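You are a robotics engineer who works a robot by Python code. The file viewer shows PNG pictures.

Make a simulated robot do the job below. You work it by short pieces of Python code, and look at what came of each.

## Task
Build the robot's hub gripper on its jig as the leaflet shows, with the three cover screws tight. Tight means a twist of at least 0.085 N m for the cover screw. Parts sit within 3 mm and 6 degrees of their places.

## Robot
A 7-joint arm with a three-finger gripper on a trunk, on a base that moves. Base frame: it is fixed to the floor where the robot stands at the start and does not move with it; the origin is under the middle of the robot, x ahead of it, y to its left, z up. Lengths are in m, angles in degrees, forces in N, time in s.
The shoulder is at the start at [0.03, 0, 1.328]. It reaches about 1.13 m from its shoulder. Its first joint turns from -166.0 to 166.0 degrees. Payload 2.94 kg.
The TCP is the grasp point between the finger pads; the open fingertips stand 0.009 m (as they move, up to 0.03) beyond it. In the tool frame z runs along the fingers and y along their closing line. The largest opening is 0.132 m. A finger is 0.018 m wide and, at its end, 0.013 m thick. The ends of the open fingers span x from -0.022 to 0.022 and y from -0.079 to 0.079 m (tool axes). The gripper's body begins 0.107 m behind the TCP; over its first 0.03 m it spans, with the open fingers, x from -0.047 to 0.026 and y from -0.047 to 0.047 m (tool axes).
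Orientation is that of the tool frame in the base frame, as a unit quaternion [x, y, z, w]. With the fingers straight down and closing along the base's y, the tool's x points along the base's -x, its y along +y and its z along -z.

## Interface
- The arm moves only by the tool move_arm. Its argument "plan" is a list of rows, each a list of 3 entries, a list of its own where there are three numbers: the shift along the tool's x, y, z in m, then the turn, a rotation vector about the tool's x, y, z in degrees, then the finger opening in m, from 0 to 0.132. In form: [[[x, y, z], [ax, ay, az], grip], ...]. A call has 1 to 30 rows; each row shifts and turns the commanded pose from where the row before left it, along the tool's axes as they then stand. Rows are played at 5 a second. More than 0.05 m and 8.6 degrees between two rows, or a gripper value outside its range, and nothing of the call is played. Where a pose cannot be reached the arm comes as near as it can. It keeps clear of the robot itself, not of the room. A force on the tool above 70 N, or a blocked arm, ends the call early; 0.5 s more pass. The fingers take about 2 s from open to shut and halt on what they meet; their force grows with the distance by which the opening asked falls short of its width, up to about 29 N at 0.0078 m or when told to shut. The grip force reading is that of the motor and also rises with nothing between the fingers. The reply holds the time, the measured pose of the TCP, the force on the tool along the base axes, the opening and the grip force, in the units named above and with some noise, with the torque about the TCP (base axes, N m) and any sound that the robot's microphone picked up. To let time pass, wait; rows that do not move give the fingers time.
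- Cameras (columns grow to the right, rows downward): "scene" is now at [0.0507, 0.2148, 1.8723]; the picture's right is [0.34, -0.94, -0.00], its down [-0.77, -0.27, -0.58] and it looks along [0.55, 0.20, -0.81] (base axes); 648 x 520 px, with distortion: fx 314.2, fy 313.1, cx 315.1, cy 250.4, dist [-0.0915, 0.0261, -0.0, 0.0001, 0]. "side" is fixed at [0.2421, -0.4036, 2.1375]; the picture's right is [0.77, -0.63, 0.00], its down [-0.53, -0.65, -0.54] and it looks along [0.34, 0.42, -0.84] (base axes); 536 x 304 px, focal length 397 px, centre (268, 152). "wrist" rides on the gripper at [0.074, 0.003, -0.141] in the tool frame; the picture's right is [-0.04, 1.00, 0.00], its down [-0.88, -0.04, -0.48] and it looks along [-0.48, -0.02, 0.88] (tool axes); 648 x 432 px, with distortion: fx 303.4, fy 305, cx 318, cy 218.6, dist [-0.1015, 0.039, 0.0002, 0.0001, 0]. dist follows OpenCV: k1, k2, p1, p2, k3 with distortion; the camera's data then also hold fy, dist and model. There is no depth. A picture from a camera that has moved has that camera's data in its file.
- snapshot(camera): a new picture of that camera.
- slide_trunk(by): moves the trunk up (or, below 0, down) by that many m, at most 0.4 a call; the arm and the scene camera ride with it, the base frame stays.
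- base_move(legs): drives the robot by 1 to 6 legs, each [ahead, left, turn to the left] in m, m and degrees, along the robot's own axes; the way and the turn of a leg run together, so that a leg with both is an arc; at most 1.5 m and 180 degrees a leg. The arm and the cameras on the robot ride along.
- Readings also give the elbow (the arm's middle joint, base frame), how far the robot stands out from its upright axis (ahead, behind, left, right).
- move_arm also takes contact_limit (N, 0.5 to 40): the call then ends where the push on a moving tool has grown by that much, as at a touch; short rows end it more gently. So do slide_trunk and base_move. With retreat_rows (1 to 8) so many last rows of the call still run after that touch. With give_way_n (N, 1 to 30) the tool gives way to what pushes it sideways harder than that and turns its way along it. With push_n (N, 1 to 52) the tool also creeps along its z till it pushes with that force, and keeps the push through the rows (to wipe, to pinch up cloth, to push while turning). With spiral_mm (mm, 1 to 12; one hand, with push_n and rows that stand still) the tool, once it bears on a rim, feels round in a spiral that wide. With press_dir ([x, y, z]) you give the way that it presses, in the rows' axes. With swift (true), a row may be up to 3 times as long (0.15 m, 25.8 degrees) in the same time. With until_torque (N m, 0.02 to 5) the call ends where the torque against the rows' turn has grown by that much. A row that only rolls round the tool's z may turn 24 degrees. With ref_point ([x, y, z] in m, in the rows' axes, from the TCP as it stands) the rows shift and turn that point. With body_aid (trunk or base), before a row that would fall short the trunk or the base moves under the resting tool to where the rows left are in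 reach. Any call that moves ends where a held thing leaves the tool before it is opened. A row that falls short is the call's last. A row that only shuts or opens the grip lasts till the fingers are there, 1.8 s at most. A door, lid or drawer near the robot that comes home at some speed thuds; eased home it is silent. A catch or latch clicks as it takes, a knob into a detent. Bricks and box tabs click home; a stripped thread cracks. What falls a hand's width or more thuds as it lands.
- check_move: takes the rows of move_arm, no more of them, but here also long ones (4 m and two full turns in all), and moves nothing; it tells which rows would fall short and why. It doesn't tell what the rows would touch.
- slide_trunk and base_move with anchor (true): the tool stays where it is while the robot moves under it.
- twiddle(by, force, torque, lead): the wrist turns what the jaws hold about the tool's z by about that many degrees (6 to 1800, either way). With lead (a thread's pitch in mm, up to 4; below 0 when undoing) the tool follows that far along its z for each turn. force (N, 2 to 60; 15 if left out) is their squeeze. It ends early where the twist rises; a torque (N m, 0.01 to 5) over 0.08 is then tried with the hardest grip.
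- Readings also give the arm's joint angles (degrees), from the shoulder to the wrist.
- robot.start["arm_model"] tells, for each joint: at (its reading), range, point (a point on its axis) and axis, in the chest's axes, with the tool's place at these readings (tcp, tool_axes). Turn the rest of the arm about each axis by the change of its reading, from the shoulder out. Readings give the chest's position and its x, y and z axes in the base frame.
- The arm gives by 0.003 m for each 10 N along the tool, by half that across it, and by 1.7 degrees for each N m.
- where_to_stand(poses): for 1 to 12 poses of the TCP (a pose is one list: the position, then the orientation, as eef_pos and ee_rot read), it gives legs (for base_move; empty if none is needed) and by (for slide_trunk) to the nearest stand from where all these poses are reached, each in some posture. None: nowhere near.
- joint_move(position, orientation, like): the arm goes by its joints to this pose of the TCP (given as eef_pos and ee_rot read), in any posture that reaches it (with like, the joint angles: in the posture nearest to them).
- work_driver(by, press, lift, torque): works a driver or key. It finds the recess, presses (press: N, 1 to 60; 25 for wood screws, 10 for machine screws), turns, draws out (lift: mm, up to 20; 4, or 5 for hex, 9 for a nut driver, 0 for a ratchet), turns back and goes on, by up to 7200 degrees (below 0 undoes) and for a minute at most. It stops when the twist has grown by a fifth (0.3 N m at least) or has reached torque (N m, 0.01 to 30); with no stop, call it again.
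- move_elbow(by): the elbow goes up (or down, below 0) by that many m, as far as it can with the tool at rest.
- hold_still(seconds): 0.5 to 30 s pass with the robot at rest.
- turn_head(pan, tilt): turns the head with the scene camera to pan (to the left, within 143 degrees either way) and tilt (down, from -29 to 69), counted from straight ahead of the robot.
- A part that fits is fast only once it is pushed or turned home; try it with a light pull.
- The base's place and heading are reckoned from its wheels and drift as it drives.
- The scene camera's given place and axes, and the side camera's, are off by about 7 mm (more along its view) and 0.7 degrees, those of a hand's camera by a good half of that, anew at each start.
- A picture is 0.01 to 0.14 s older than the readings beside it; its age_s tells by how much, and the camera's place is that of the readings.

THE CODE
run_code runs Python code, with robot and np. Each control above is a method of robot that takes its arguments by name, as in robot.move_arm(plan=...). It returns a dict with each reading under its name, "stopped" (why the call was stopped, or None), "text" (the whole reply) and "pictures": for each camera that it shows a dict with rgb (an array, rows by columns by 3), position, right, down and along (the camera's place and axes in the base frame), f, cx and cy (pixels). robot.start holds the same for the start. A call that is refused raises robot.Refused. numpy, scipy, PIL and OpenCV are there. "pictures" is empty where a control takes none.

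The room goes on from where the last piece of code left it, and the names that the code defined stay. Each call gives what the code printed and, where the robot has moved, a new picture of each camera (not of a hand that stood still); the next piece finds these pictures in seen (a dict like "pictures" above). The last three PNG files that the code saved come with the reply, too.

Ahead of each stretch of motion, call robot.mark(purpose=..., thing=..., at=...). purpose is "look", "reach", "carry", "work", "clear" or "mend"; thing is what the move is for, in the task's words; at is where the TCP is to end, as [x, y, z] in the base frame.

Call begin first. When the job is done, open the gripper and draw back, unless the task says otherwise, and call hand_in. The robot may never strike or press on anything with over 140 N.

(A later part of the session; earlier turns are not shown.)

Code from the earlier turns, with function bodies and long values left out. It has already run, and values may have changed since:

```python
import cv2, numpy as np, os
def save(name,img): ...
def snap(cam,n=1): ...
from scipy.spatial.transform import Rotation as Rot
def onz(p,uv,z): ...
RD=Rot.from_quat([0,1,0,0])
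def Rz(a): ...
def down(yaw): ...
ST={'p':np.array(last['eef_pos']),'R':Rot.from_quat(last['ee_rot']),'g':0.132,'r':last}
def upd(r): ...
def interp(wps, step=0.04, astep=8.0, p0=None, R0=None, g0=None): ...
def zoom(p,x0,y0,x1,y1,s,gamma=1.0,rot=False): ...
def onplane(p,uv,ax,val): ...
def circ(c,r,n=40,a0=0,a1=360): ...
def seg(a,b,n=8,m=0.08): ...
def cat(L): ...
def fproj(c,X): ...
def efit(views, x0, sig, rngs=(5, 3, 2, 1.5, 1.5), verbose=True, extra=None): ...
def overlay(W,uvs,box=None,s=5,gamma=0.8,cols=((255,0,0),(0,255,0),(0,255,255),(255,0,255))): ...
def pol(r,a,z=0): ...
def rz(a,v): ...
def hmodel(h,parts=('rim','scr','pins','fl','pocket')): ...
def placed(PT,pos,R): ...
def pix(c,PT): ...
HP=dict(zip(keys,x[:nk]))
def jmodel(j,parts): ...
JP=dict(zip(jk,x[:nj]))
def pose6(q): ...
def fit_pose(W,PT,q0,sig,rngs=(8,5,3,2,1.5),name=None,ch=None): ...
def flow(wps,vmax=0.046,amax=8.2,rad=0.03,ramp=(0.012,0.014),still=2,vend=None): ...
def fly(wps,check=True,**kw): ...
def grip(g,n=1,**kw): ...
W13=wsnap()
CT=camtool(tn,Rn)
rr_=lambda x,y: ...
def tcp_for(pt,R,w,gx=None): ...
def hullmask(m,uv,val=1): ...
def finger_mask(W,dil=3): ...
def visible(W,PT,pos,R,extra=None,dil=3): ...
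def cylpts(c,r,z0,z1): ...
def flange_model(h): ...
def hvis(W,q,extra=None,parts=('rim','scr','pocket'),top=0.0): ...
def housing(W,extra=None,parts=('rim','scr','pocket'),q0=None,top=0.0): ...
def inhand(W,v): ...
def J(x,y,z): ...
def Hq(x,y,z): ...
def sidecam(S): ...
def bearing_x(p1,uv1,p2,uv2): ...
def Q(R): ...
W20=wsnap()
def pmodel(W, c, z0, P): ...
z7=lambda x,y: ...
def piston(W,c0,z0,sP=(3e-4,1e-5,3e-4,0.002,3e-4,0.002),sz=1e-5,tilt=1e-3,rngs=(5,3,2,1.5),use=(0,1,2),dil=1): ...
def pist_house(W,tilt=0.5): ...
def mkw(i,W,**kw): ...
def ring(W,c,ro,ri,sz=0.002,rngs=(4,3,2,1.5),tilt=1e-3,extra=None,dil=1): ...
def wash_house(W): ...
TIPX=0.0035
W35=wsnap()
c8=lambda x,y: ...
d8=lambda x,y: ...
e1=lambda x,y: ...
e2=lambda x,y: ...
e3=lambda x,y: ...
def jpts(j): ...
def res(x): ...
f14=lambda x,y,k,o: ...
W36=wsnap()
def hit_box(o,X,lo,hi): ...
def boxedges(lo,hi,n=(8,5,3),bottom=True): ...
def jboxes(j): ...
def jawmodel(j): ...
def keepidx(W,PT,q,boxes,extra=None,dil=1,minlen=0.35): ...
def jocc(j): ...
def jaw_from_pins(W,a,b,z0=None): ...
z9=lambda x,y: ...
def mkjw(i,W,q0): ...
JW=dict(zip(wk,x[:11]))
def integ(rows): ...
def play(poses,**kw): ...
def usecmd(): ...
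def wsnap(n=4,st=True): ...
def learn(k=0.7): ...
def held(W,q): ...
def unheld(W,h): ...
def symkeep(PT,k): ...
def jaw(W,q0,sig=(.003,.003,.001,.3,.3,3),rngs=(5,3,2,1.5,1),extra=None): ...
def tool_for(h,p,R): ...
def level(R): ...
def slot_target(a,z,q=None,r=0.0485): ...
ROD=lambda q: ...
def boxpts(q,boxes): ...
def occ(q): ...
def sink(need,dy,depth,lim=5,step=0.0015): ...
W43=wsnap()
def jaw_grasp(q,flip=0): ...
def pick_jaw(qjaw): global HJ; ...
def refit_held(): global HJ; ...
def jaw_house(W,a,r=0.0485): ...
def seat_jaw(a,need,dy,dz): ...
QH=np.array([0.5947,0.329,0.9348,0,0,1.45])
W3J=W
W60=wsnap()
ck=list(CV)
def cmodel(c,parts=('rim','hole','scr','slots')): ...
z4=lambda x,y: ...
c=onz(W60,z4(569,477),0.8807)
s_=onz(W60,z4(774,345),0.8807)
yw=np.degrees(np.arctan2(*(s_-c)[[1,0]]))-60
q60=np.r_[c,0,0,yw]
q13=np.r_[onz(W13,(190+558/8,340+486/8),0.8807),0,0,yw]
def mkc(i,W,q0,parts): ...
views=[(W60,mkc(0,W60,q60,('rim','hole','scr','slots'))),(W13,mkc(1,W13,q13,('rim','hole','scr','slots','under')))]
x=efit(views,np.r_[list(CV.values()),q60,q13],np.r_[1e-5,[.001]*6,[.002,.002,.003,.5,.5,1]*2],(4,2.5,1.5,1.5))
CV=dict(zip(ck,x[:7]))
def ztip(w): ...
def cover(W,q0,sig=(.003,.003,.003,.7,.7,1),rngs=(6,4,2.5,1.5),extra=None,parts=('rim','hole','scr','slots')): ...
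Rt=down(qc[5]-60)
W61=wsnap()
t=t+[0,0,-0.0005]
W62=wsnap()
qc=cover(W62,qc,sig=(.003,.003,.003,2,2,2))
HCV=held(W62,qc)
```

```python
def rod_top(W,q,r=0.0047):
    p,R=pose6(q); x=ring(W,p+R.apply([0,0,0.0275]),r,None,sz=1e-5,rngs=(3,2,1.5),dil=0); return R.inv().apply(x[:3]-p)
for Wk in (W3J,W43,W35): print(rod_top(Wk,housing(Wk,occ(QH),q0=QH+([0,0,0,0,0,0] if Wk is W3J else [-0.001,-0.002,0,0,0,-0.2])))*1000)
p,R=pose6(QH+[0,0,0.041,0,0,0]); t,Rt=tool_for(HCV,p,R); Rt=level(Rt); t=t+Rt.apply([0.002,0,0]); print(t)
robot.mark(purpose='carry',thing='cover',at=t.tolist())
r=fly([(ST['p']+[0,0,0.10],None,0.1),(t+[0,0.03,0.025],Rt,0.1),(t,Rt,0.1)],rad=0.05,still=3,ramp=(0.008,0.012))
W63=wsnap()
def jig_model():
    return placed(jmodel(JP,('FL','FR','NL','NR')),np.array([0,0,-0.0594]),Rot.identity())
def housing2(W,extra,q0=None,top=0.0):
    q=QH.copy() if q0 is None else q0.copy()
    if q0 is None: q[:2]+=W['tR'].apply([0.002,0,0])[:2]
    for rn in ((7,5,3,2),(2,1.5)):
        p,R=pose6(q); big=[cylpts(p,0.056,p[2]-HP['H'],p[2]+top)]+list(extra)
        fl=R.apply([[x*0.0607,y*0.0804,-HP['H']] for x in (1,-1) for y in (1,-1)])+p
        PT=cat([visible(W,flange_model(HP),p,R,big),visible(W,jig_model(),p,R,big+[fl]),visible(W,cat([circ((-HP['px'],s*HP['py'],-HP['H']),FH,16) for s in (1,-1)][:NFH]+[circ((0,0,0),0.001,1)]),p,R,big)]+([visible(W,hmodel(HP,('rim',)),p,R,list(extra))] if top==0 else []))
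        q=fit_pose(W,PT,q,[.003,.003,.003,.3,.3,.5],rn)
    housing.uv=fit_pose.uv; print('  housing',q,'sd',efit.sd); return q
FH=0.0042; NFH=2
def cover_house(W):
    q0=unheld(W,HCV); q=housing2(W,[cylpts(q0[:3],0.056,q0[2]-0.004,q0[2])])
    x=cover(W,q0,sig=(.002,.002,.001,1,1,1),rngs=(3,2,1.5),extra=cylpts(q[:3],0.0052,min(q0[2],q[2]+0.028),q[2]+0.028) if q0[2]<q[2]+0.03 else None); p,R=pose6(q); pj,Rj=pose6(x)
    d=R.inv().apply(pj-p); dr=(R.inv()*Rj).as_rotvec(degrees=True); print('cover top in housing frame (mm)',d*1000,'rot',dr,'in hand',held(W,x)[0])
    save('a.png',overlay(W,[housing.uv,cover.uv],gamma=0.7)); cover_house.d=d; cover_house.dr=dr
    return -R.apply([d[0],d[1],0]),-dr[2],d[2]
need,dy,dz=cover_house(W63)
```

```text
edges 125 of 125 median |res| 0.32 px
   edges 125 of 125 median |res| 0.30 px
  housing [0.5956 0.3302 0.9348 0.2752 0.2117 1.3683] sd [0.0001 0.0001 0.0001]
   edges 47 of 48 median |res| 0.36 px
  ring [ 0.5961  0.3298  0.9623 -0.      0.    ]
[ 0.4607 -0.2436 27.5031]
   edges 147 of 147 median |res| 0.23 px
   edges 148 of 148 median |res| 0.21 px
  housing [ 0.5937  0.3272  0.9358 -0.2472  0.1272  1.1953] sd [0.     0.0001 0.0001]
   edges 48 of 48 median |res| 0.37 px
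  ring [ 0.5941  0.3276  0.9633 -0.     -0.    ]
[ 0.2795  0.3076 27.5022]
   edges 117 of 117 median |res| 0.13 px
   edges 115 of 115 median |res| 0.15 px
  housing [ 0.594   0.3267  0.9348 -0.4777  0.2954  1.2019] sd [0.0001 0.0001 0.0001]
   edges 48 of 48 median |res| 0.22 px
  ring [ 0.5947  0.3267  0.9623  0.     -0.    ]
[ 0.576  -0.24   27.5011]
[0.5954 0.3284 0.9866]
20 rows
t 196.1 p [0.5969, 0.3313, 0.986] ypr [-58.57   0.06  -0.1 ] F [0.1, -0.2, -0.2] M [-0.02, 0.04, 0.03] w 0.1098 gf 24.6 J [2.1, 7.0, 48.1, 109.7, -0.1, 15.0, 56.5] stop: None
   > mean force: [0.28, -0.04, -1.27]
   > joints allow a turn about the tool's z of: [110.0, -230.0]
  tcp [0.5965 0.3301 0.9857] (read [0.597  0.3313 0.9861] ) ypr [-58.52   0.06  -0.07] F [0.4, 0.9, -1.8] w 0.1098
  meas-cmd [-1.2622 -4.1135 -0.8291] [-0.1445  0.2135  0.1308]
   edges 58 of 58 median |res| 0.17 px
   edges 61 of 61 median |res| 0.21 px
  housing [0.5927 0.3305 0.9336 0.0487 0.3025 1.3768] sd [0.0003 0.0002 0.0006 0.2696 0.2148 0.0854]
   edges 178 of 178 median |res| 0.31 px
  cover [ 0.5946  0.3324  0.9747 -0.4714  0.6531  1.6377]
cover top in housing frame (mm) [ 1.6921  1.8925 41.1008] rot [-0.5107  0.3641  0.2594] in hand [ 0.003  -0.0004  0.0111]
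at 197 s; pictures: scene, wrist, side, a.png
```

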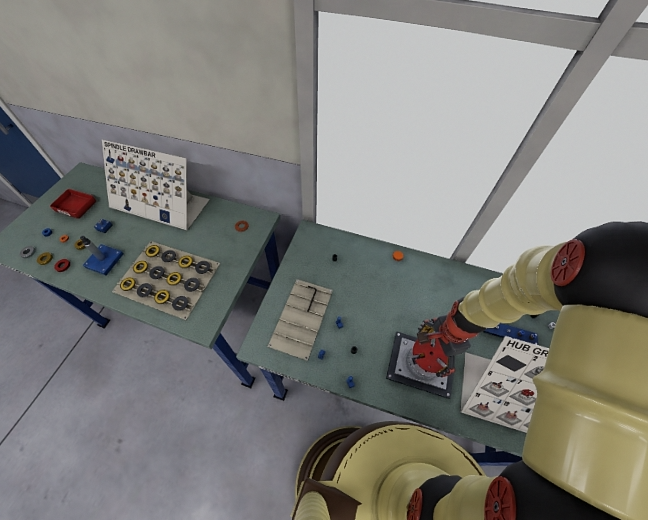

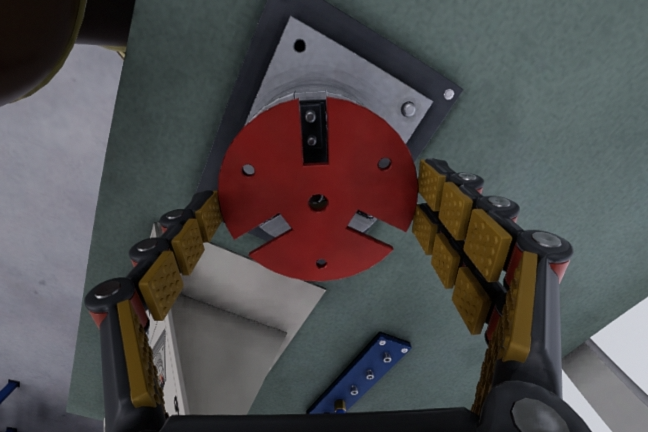

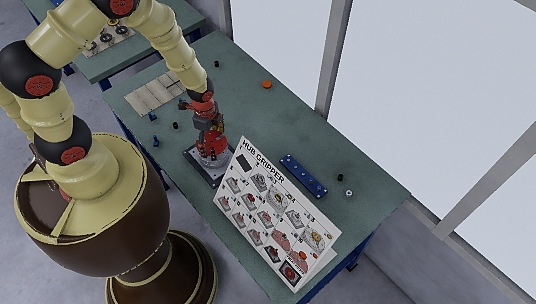

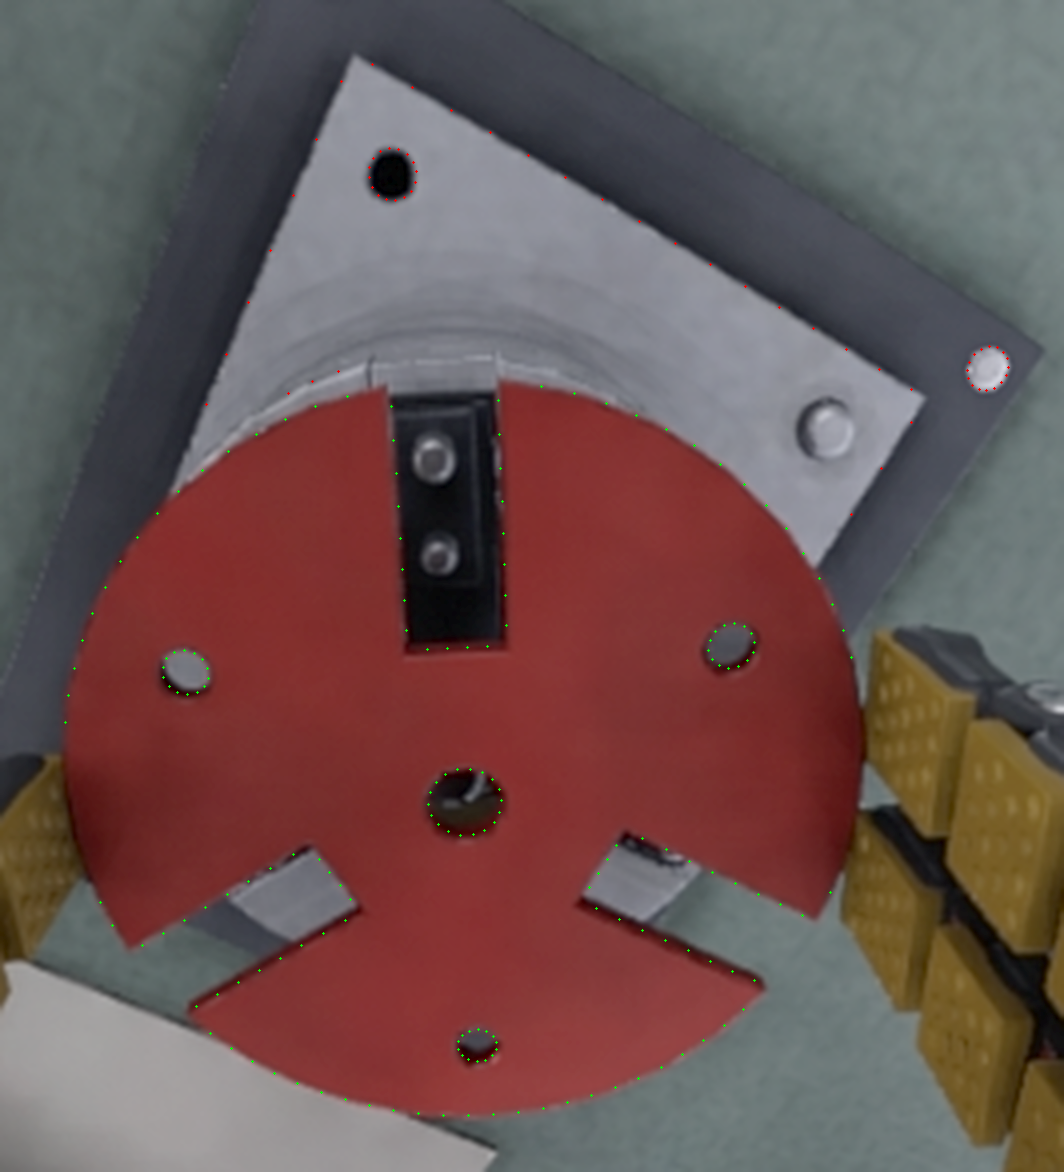

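```python
def tilt0(W): return rz((W['tR']*RD.inv()).as_euler('zyx',degrees=True)[0],[-0.35,0.2,0])[:2]
def jig_model():
    a,b,Y=JP['x1'],JP['x0'],JP['Ly']; C=[(a,Y,0),(b,Y,0),(b,-Y,0),(a,-Y,0)]
    return placed(cat([jmodel(JP,('FL','FR','NL','NR'))]),np.array([0,0,-0.0594]),Rot.identity())
def pins_model(angles=(0,120,240),z=0.0113):
    return cat([circ(pol(0.0485-JW[p],a,z),JW[r],12) for a in angles for p,r in (('p1','r1'),('p2','r2'))])
def housing2(W,extra,q0=None,top=0.0,more=None):
    q=QH.copy() if q0 is None else q0.copy()
    if q0 is None: q[:2]+=W['tR'].apply([0.002,0,0])[:2]
    for rn in ((7,5,3,2),(2,1.5)):
        q[3:5]=tilt0(W); p,R=pose6(q); big=[cylpts(p,0.056,p[2]-HP['H'],p[2]+top)]+list(extra)
        fl=R.apply([[x*0.0607,y*0.0804,-HP['H']] for x in (1,-1) for y in (1,-1)])+p
        L=[visible(W,flange_model(HP),p,R,big),visible(W,jig_model(),p,R,big+[fl])]
        if NFH: L.append(visible(W,cat([circ((-HP['px'],s*HP['py'],-HP['H']),FH,16) for s in FHS]),p,R,big))
        if top==0: L.append(visible(W,hmodel(HP,('rim',)),p,R,list(extra),1))
        if more is not None: L.append(visible(W,more,p,R,list(extra) or None,2))
        q=fit_pose(W,cat(L),q,[.003,.003,.003,.1,.1,.5],rn)
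    housing.uv=fit_pose.uv; print('  housing',q,'sd',efit.sd); return q
FHS=(1,-1)
need,dy,dz=cover_house(W63)
def relrot(dp,rv,pivot,step=0.004,still=3,g=None,**kw):
    D=Rot.from_rotvec(rv,degrees=True); p=pivot+dp+D.apply(ST['p']-pivot); P=interp([(p,D*ST['R'],g)],step); return play(P+[P[-1]]*still,**kw)
piv=unheld(W63,HCV)[:3]
r=relrot(need+[0.0004,-0.0001,-(dz-0.0335)],[-0.5*cover_house.dr[0],-0.5*cover_house.dr[1],dy],piv)
W64=wsnap(); need,dy,dz=cover_house(W64)
```

```text
edges 58 of 58 median |res| 0.19 px
   edges 60 of 60 median |res| 0.20 px
  housing [ 0.5928  0.3306  0.9338 -0.0027  0.4261  1.3686] sd [0.0002 0.0001 0.0004 0.0985 0.0954 0.0821]
   edges 178 of 178 median |res| 0.31 px
  cover [ 0.5946  0.3324  0.9747 -0.4714  0.6531  1.6377]
cover top in housing frame (mm) [ 1.4953  1.8092 40.8793] rot [-0.4627  0.2392  0.2673] in hand [ 0.003  -0.0004  0.0111]
t 197.7 p [0.5967, 0.3301, 0.9793] ypr [-59.08  -0.31   0.09] F [-0.3, 0.0, -0.8] M [0.01, 0.02, -0.01] w 0.1098 gf 24.2 J [2.4, 7.5, 48.7, 109.5, 0.5, 13.7, 56.1] stop: None
   > mean force: [-0.13, 0.21, -1.08]
   > joints allow a turn about the tool's z of: [110.0, -220.0]
  tcp [0.5965 0.3285 0.9804] (read [0.5968 0.3301 0.9792] ) ypr [-58.95  -0.24  -0.  ] F [1.5, 0.4, -1.0] w 0.1098
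  meas-cmd [-0.1586 -3.7474  1.168 ] [-0.308   0.0347 -0.0341]
   edges 64 of 64 median |res| 0.20 px
   edges 58 of 58 median |res| 0.16 px
  housing [ 0.5935  0.3303  0.9344 -0.0133  0.3944  1.4255] sd [0.0002 0.0001 0.0004 0.0992 0.0992 0.0787]
   edges 178 of 178 median |res| 0.32 px
  cover [ 0.5946  0.3308  0.9692 -0.5924  0.3465  1.2722]
cover top in housing frame (mm) [ 0.8651  0.4179 34.8708] rot [-0.58   -0.0343 -0.1554] in hand [ 0.003  -0.0005  0.0111]
at 198 s; pictures: scene, wrist, side, a.png
```

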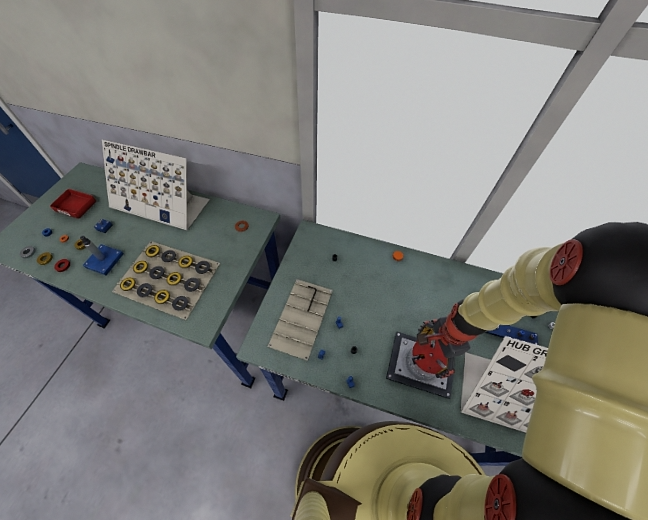

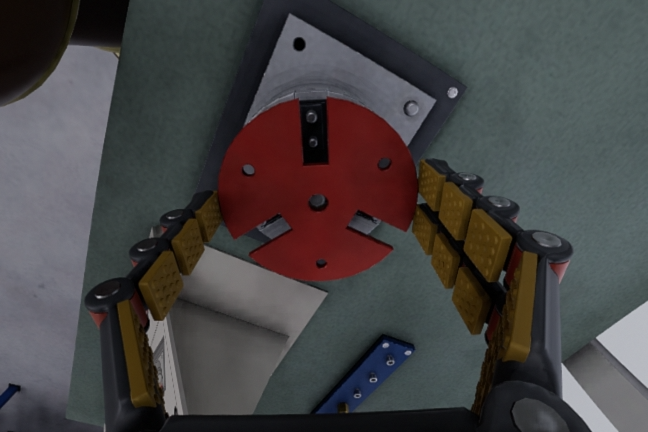

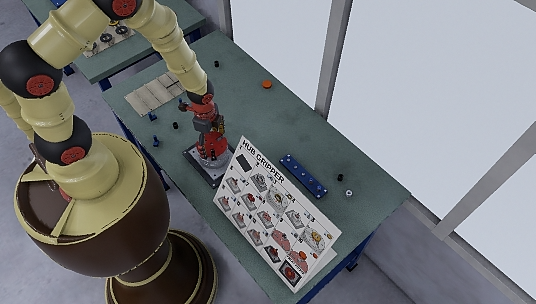

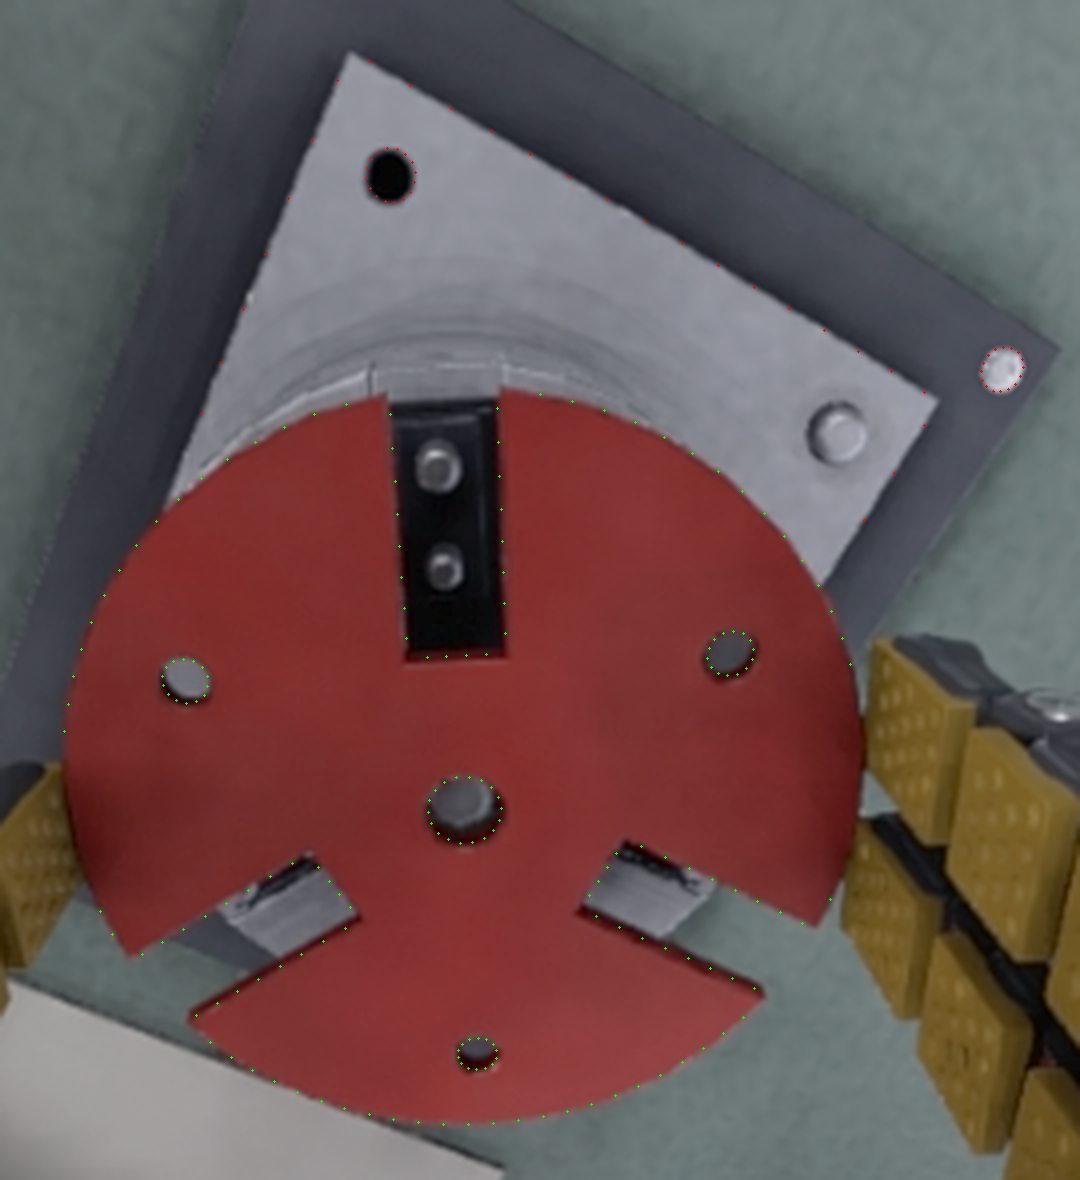

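```python
r=sink(need+[0.0004,-0.0001,0],dy,dz-0.0115,lim=5,step=0.002)
W65=wsnap(); need,dy,dz=cover_house(W65)
```

```text
t 201.2 p [0.5943, 0.3279, 0.9541] ypr [-58.41  -0.26  -0.01] F [0.3, 0.1, -2.1] M [-0.01, 0.01, -0.02] w 0.1098 gf 24.4 J [2.4, 10.3, 50.3, 107.7, 0.5, 11.2, 55.6] stop: None
   > joints allow a turn about the tool's z of: [110.0, -220.0]
  tcp [0.5957 0.3278 0.9549] (read [0.5942 0.3278 0.9542] ) ypr [-58.41  -0.25   0.03] F [0.6, -0.2, -1.0] w 0.1098
  meas-cmd [-0.5787 -4.0233 -0.8858] [-0.2824  0.0215  0.3474]
   edges 65 of 65 median |res| 0.18 px
   edges 64 of 64 median |res| 0.18 px
  housing [ 0.5941  0.3304  0.9334 -0.026   0.3862  1.5027] sd [0.0002 0.0001 0.0002 0.0813 0.0988 0.0659]
   edges 160 of 160 median |res| 0.32 px
  cover [ 0.5938  0.33    0.944  -0.0315  0.3214  1.7657]
cover top in housing frame (mm) [-0.4262 -0.3561 10.6404] rot [-0.0074 -0.0646  0.2629] in hand [ 0.0029 -0.0005  0.0109]
at 202 s; pictures: scene, wrist, side, a.png
```

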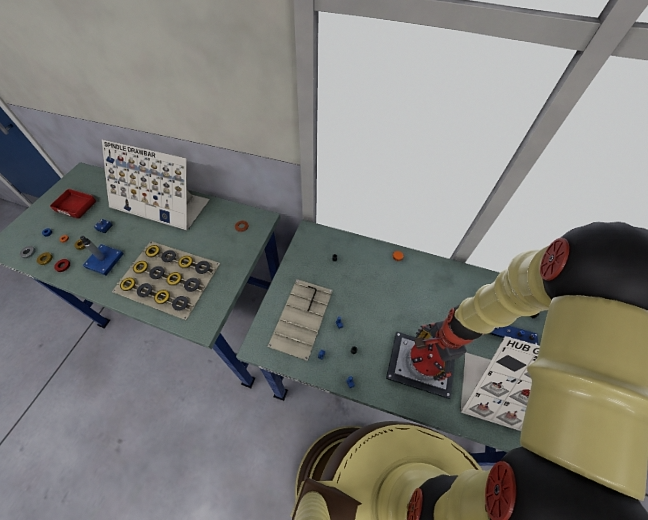

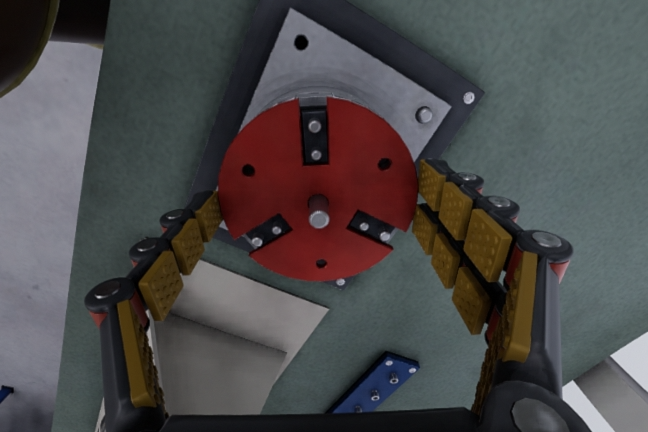

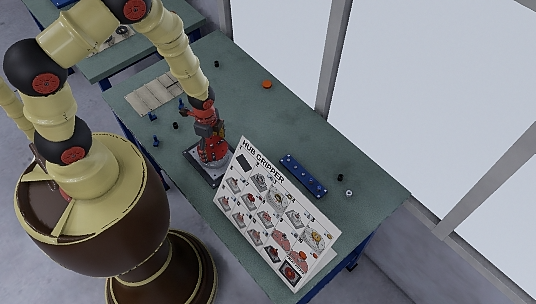

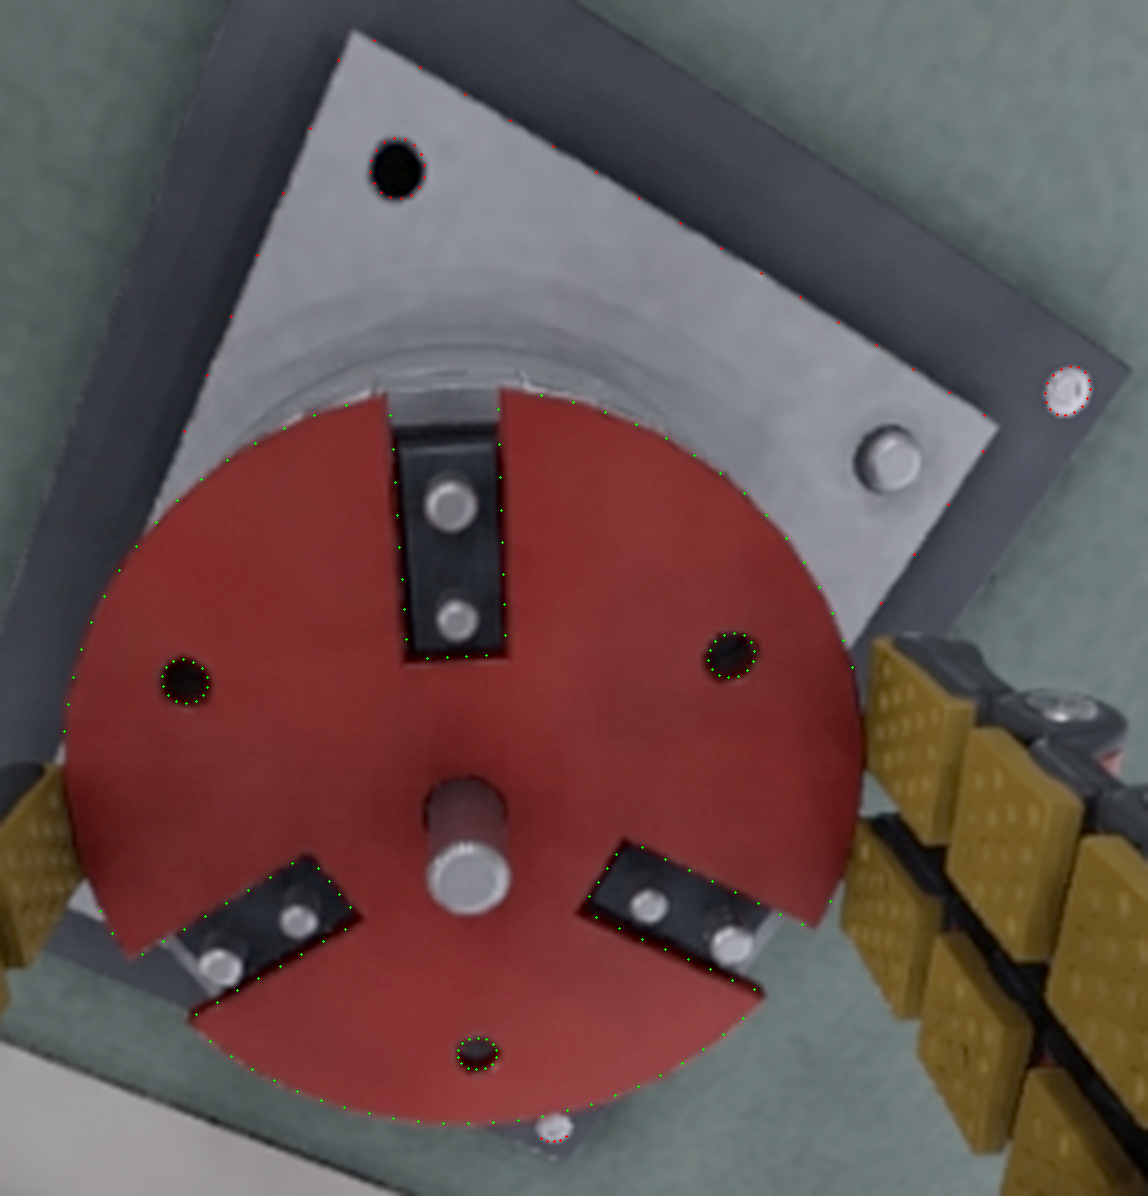

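```python
qc=unheld(W65,HCV); qc=cover(W65,qc,sig=(.002,.002,.001,1,1,1),rngs=(2,1.5),parts=('rim','scr','slots')); p,R=pose6(qc)
for a in (0,120,240):
    o=[]
    for pp,rr in (('p1','r1'),('p2','r2')):
        x=ring(W65,p+R.apply(pol(0.0485-JW[pp],a,0.0007)),JW[rr],None,sz=1e-5,rngs=(3,2,1.5),dil=0); o.append((R*Rz(a)).inv().apply(x[:3]-p)[:2]*1000)
    print(a,o)
```

```text
edges 160 of 160 median |res| 0.29 px
  cover [ 0.5938  0.33    0.944  -0.0456  0.3426  1.7715]
   edges 48 of 48 median |res| 0.07 px
  ring [0.6241 0.3299 0.9445 0.     0.    ]
   edges 48 of 48 median |res| 0.13 px
  ring [ 0.6384  0.3303  0.9445 -0.     -0.    ]
0 [array([30.289 , -1.0357]), array([44.5667, -1.1605])]
   edges 43 of 48 median |res| 0.39 px
  ring [ 0.5789  0.3546  0.9448 -0.     -0.    ]
   edges 48 of 48 median |res| 0.17 px
  ring [0.5723 0.3653 0.9448 0.     0.    ]
120 [array([28.7124, -0.2838]), array([41.3395, -0.2756])]
   edges 48 of 48 median |res| 0.08 px
  ring [ 0.5812  0.3034  0.9448 -0.      0.    ]
   edges 48 of 48 median |res| 0.13 px
  ring [ 0.5745  0.2909  0.9449  0.     -0.    ]
240 [array([29.3835,  1.4954]), array([43.5989,  1.5245])]
at 202 s; pictures: none, as the robot has not moved
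```

```python
r=sink(np.zeros(3),0,0.010,lim=7,step=0.001)
W66=wsnap(); need,dy,dz=cover_house(W66)
```

```text
t 204.4 p [0.5953, 0.3287, 0.9514] ypr [-58.67  -0.16   0.04] F [-1.6, 1.3, -1.0] M [0.0, 0.04, -0.06] w 0.1098 gf 24.0 J [2.5, 11.0, 50.5, 107.2, 0.5, 11.0, 55.7] stop: stopped in row 11: the force on the tool changed by as much as was asked; the commanded pose now lies on the row's line, as far along as the tool got
   > joints allow a turn about the tool's z of: [110.0, -220.0]
   > stopped in row 11: the force on the tool changed by as much as was asked; the commanded pose now lies on the row's line, as far along as the tool got
  tcp [0.5955 0.3277 0.9503] (read [0.5953 0.3287 0.9514] ) ypr [-58.59  -0.19   0.07] F [-0.9, 0.8, -1.8] w 0.1098
  meas-cmd [-0.732  -4.1789 -1.0509] [-0.2377  0.0826  0.1704]
   edges 71 of 71 median |res| 0.18 px
   edges 69 of 69 median |res| 0.18 px
  housing [ 0.5933  0.3305  0.9336 -0.0145  0.3964  1.4964] sd [0.0001 0.0001 0.0002 0.0797 0.0986 0.0547]
   edges 160 of 160 median |res| 0.33 px
  cover [ 0.5936  0.3299  0.9393 -0.2391  0.0712  2.0034]
cover top in housing frame (mm) [ 0.2312 -0.547   5.6908] rot [-0.2345 -0.3182  0.5062] in hand [ 0.0029 -0.0005  0.0111]
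at 205 s; pictures: scene, wrist, side, a.png
```

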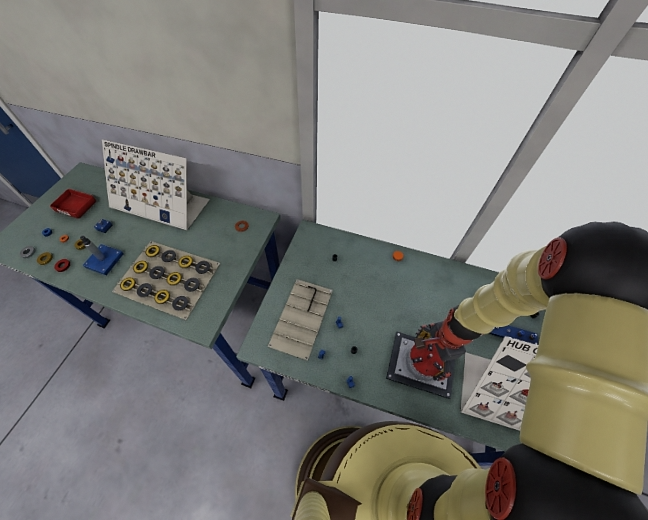

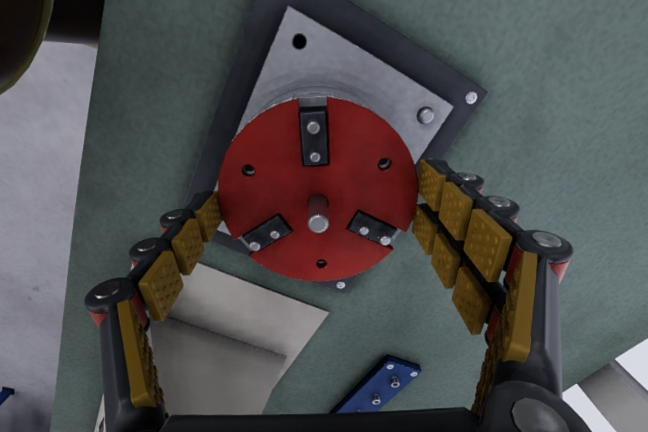

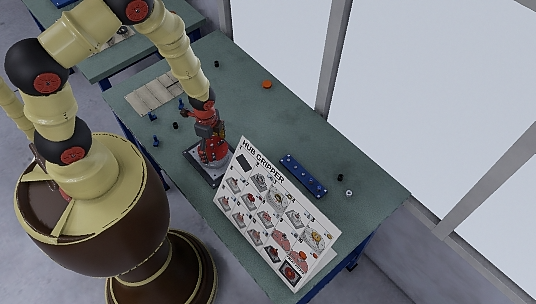

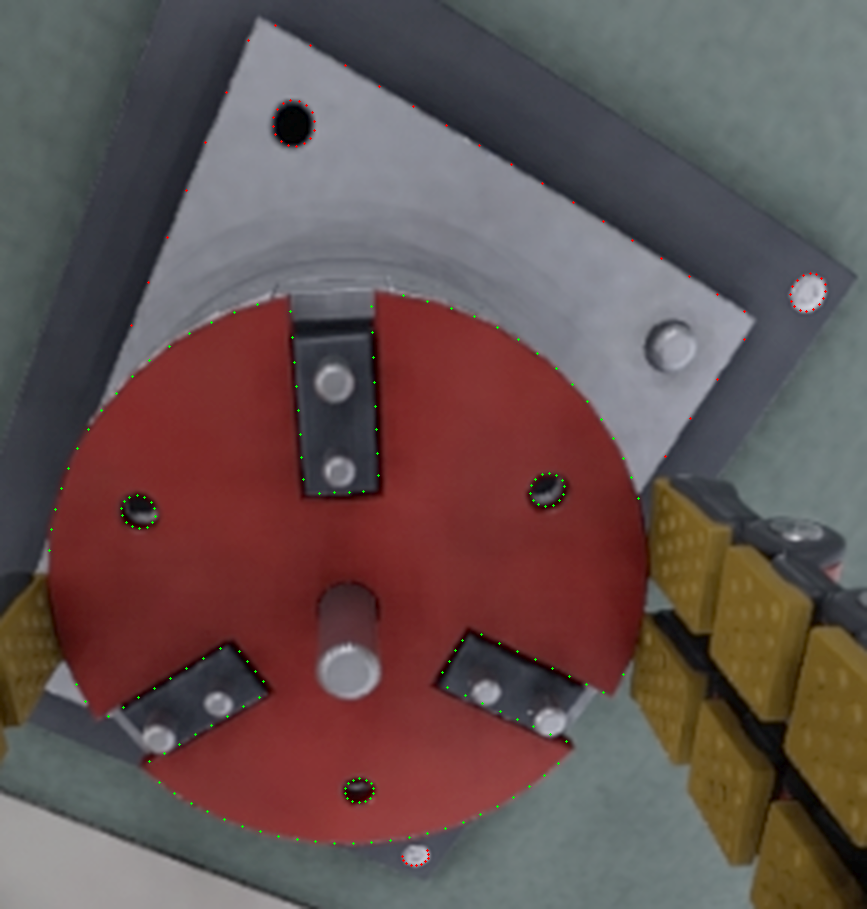

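```python
def holes_view(W,qc,T=0.0045):
    p,R=pose6(qc); ims=[]
    for a in (60,180,300):
        c=R.apply(pol(0.0412,a))+p; uv=fproj(W,c)[0]; b=(int(uv[0])-10,int(uv[1])-10,int(uv[0])+11,int(uv[1])+11)
        ims.append(overlay(W,[fproj(W,R.apply(circ(pol(0.0412,a,0),0.0031,40)[0])+p),fproj(W,R.apply(circ(pol(0.0412,a,-T),0.0027,40)[0])+p)],b,22,0.6))
    return np.hstack(ims)
W66=snap('wrist',12)|{k:W66[k] for k in ('tp','tR','w','tcp','R')}
qc=cover(W66,unheld(W66,HCV),sig=(.002,.002,.001,1,1,1),rngs=(2,1.5),parts=('rim','scr','slots'))
save('a.png',holes_view(W66,qc))
save('b.png',zoom(W66,270,85,360,175,12,0.7))
```

```text
edges 160 of 160 median |res| 0.35 px
  cover [ 0.5936  0.3299  0.9394 -0.1408  0.0193  2.0151]
at 205 s; pictures: a.png, b.png
```

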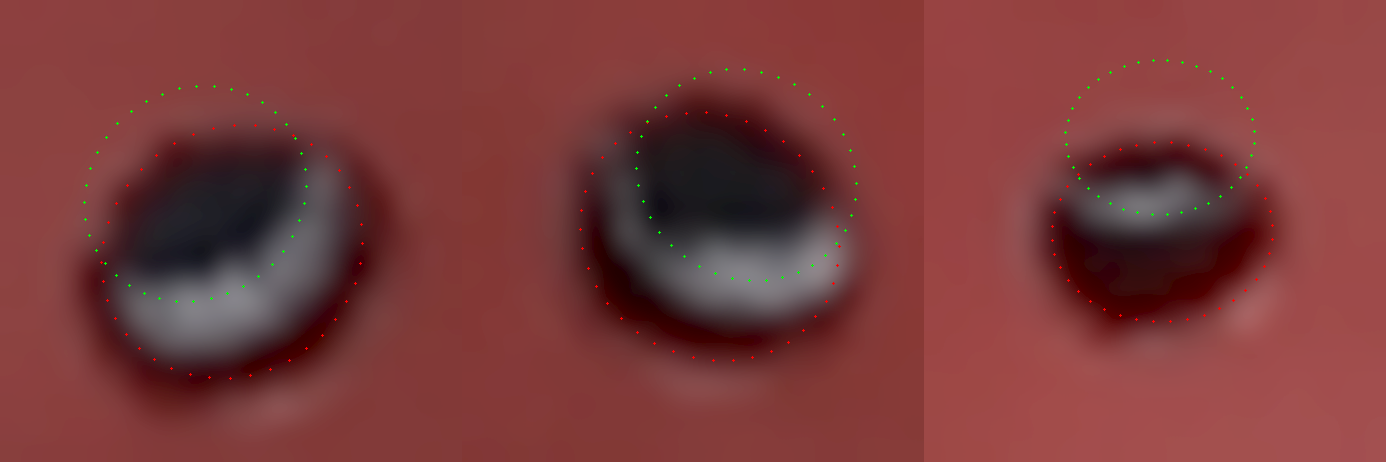

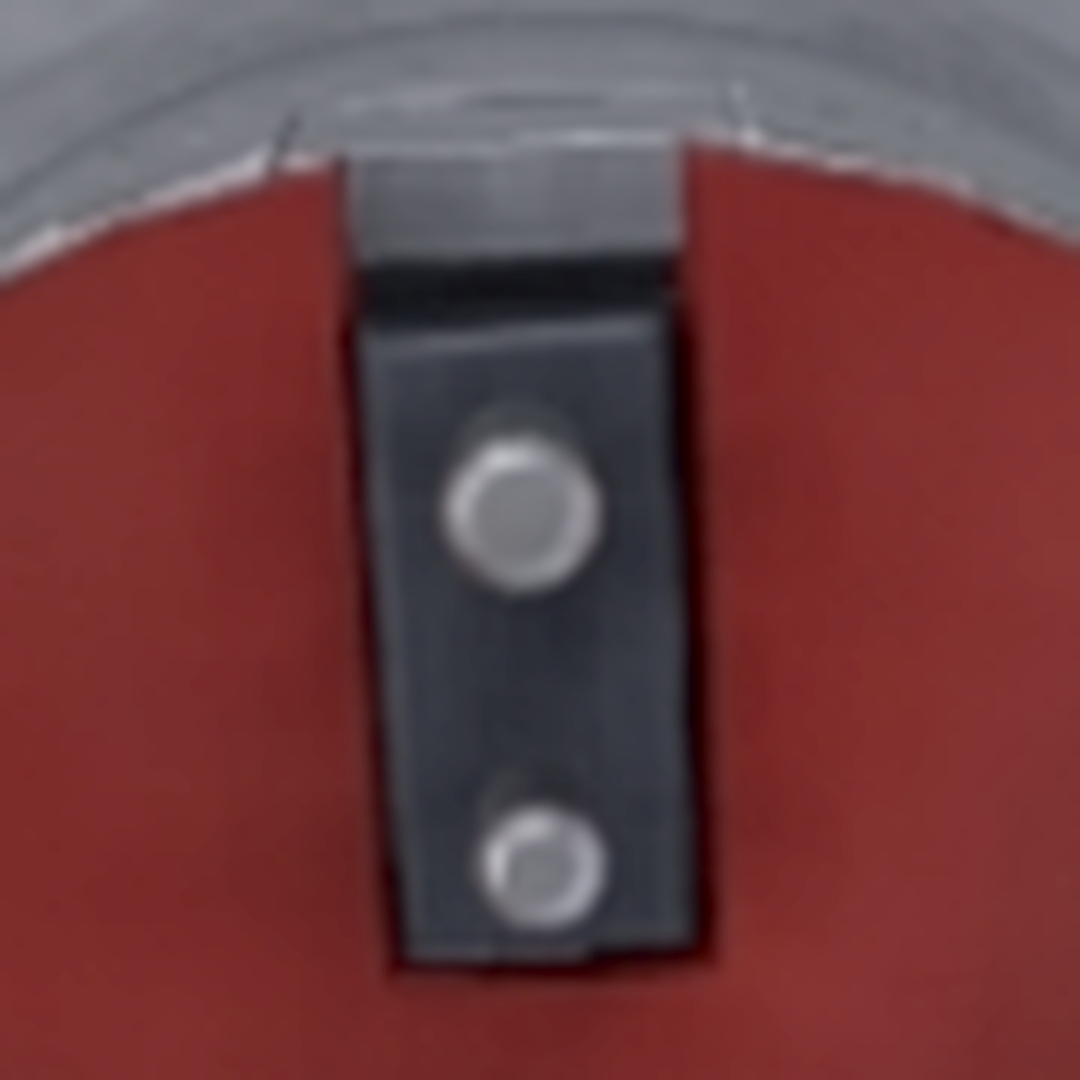

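```python
robot.mark(purpose='clear',thing='cover',at=(ST['p']+[0,0,0.05]).tolist())
r=grip(0.122); W67=wsnap(8); need,dy,dz=cover_house(W67)
qc=cover(W67,unheld(W67,HCV),sig=(.002,.002,.002,1,1,1),rngs=(2,1.5),parts=('rim','scr','slots'))
save('a.png',holes_view(W67,qc))
save('b.png',np.hstack([zoom(W20,262,58,332,128,9,0.7),zoom(W36,452,285,522,355,9,0.7)]))
save('c.png',np.hstack([zoom(W3J,598,170,648,270,9,0.7),zoom(W43,20,285,160,345,6,0.7)[:360].repeat(1,0) if False else cv2.resize(zoom(W43,0,285,100,385,9,0.7),(900,900))]))
```

```text
t 205.9 p [0.5967, 0.3307, 0.9494] ypr [-58.67  -0.26  -0.01] F [0.4, 0.4, -0.2] M [0.0, 0.0, -0.02] w 0.1215 gf 0.0 J [2.3, 11.1, 50.5, 107.0, 0.3, 11.0, 56.1] stop: None
   > mean force: [-1.1, 0.1, 0.04]
   > joints allow a turn about the tool's z of: [110.0, -220.0]
  tcp [0.5968 0.3287 0.9507] (read [0.5967 0.3307 0.9493] ) ypr [-58.67  -0.14   0.05] F [-0.3, 0.0, 0.5] w 0.1215
  meas-cmd [ 0.553  -3.1939 -0.6543] [-0.2621  0.1311  0.0851]
   edges 74 of 74 median |res| 0.19 px
   edges 73 of 73 median |res| 0.18 px
  housing [ 0.5936  0.3307  0.9345 -0.0166  0.4076  1.4159] sd [0.0001 0.0001 0.0002 0.0783 0.0971 0.0526]
   edges 172 of 174 median |res| 0.29 px
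  cover [ 0.5939  0.3305  0.9399 -0.4852  0.3028  1.8499]
cover top in housing frame (mm) [ 0.267  -0.1633  5.3741] rot [-0.4714 -0.0913  0.4323] in hand [ 0.0031 -0.0016  0.0108]
   edges 171 of 174 median |res| 0.35 px
  cover [ 0.594   0.3306  0.9401 -0.3873  0.6033  1.6585]
at 206 s; pictures: scene, wrist, side, a.png, b.png, c.png
```

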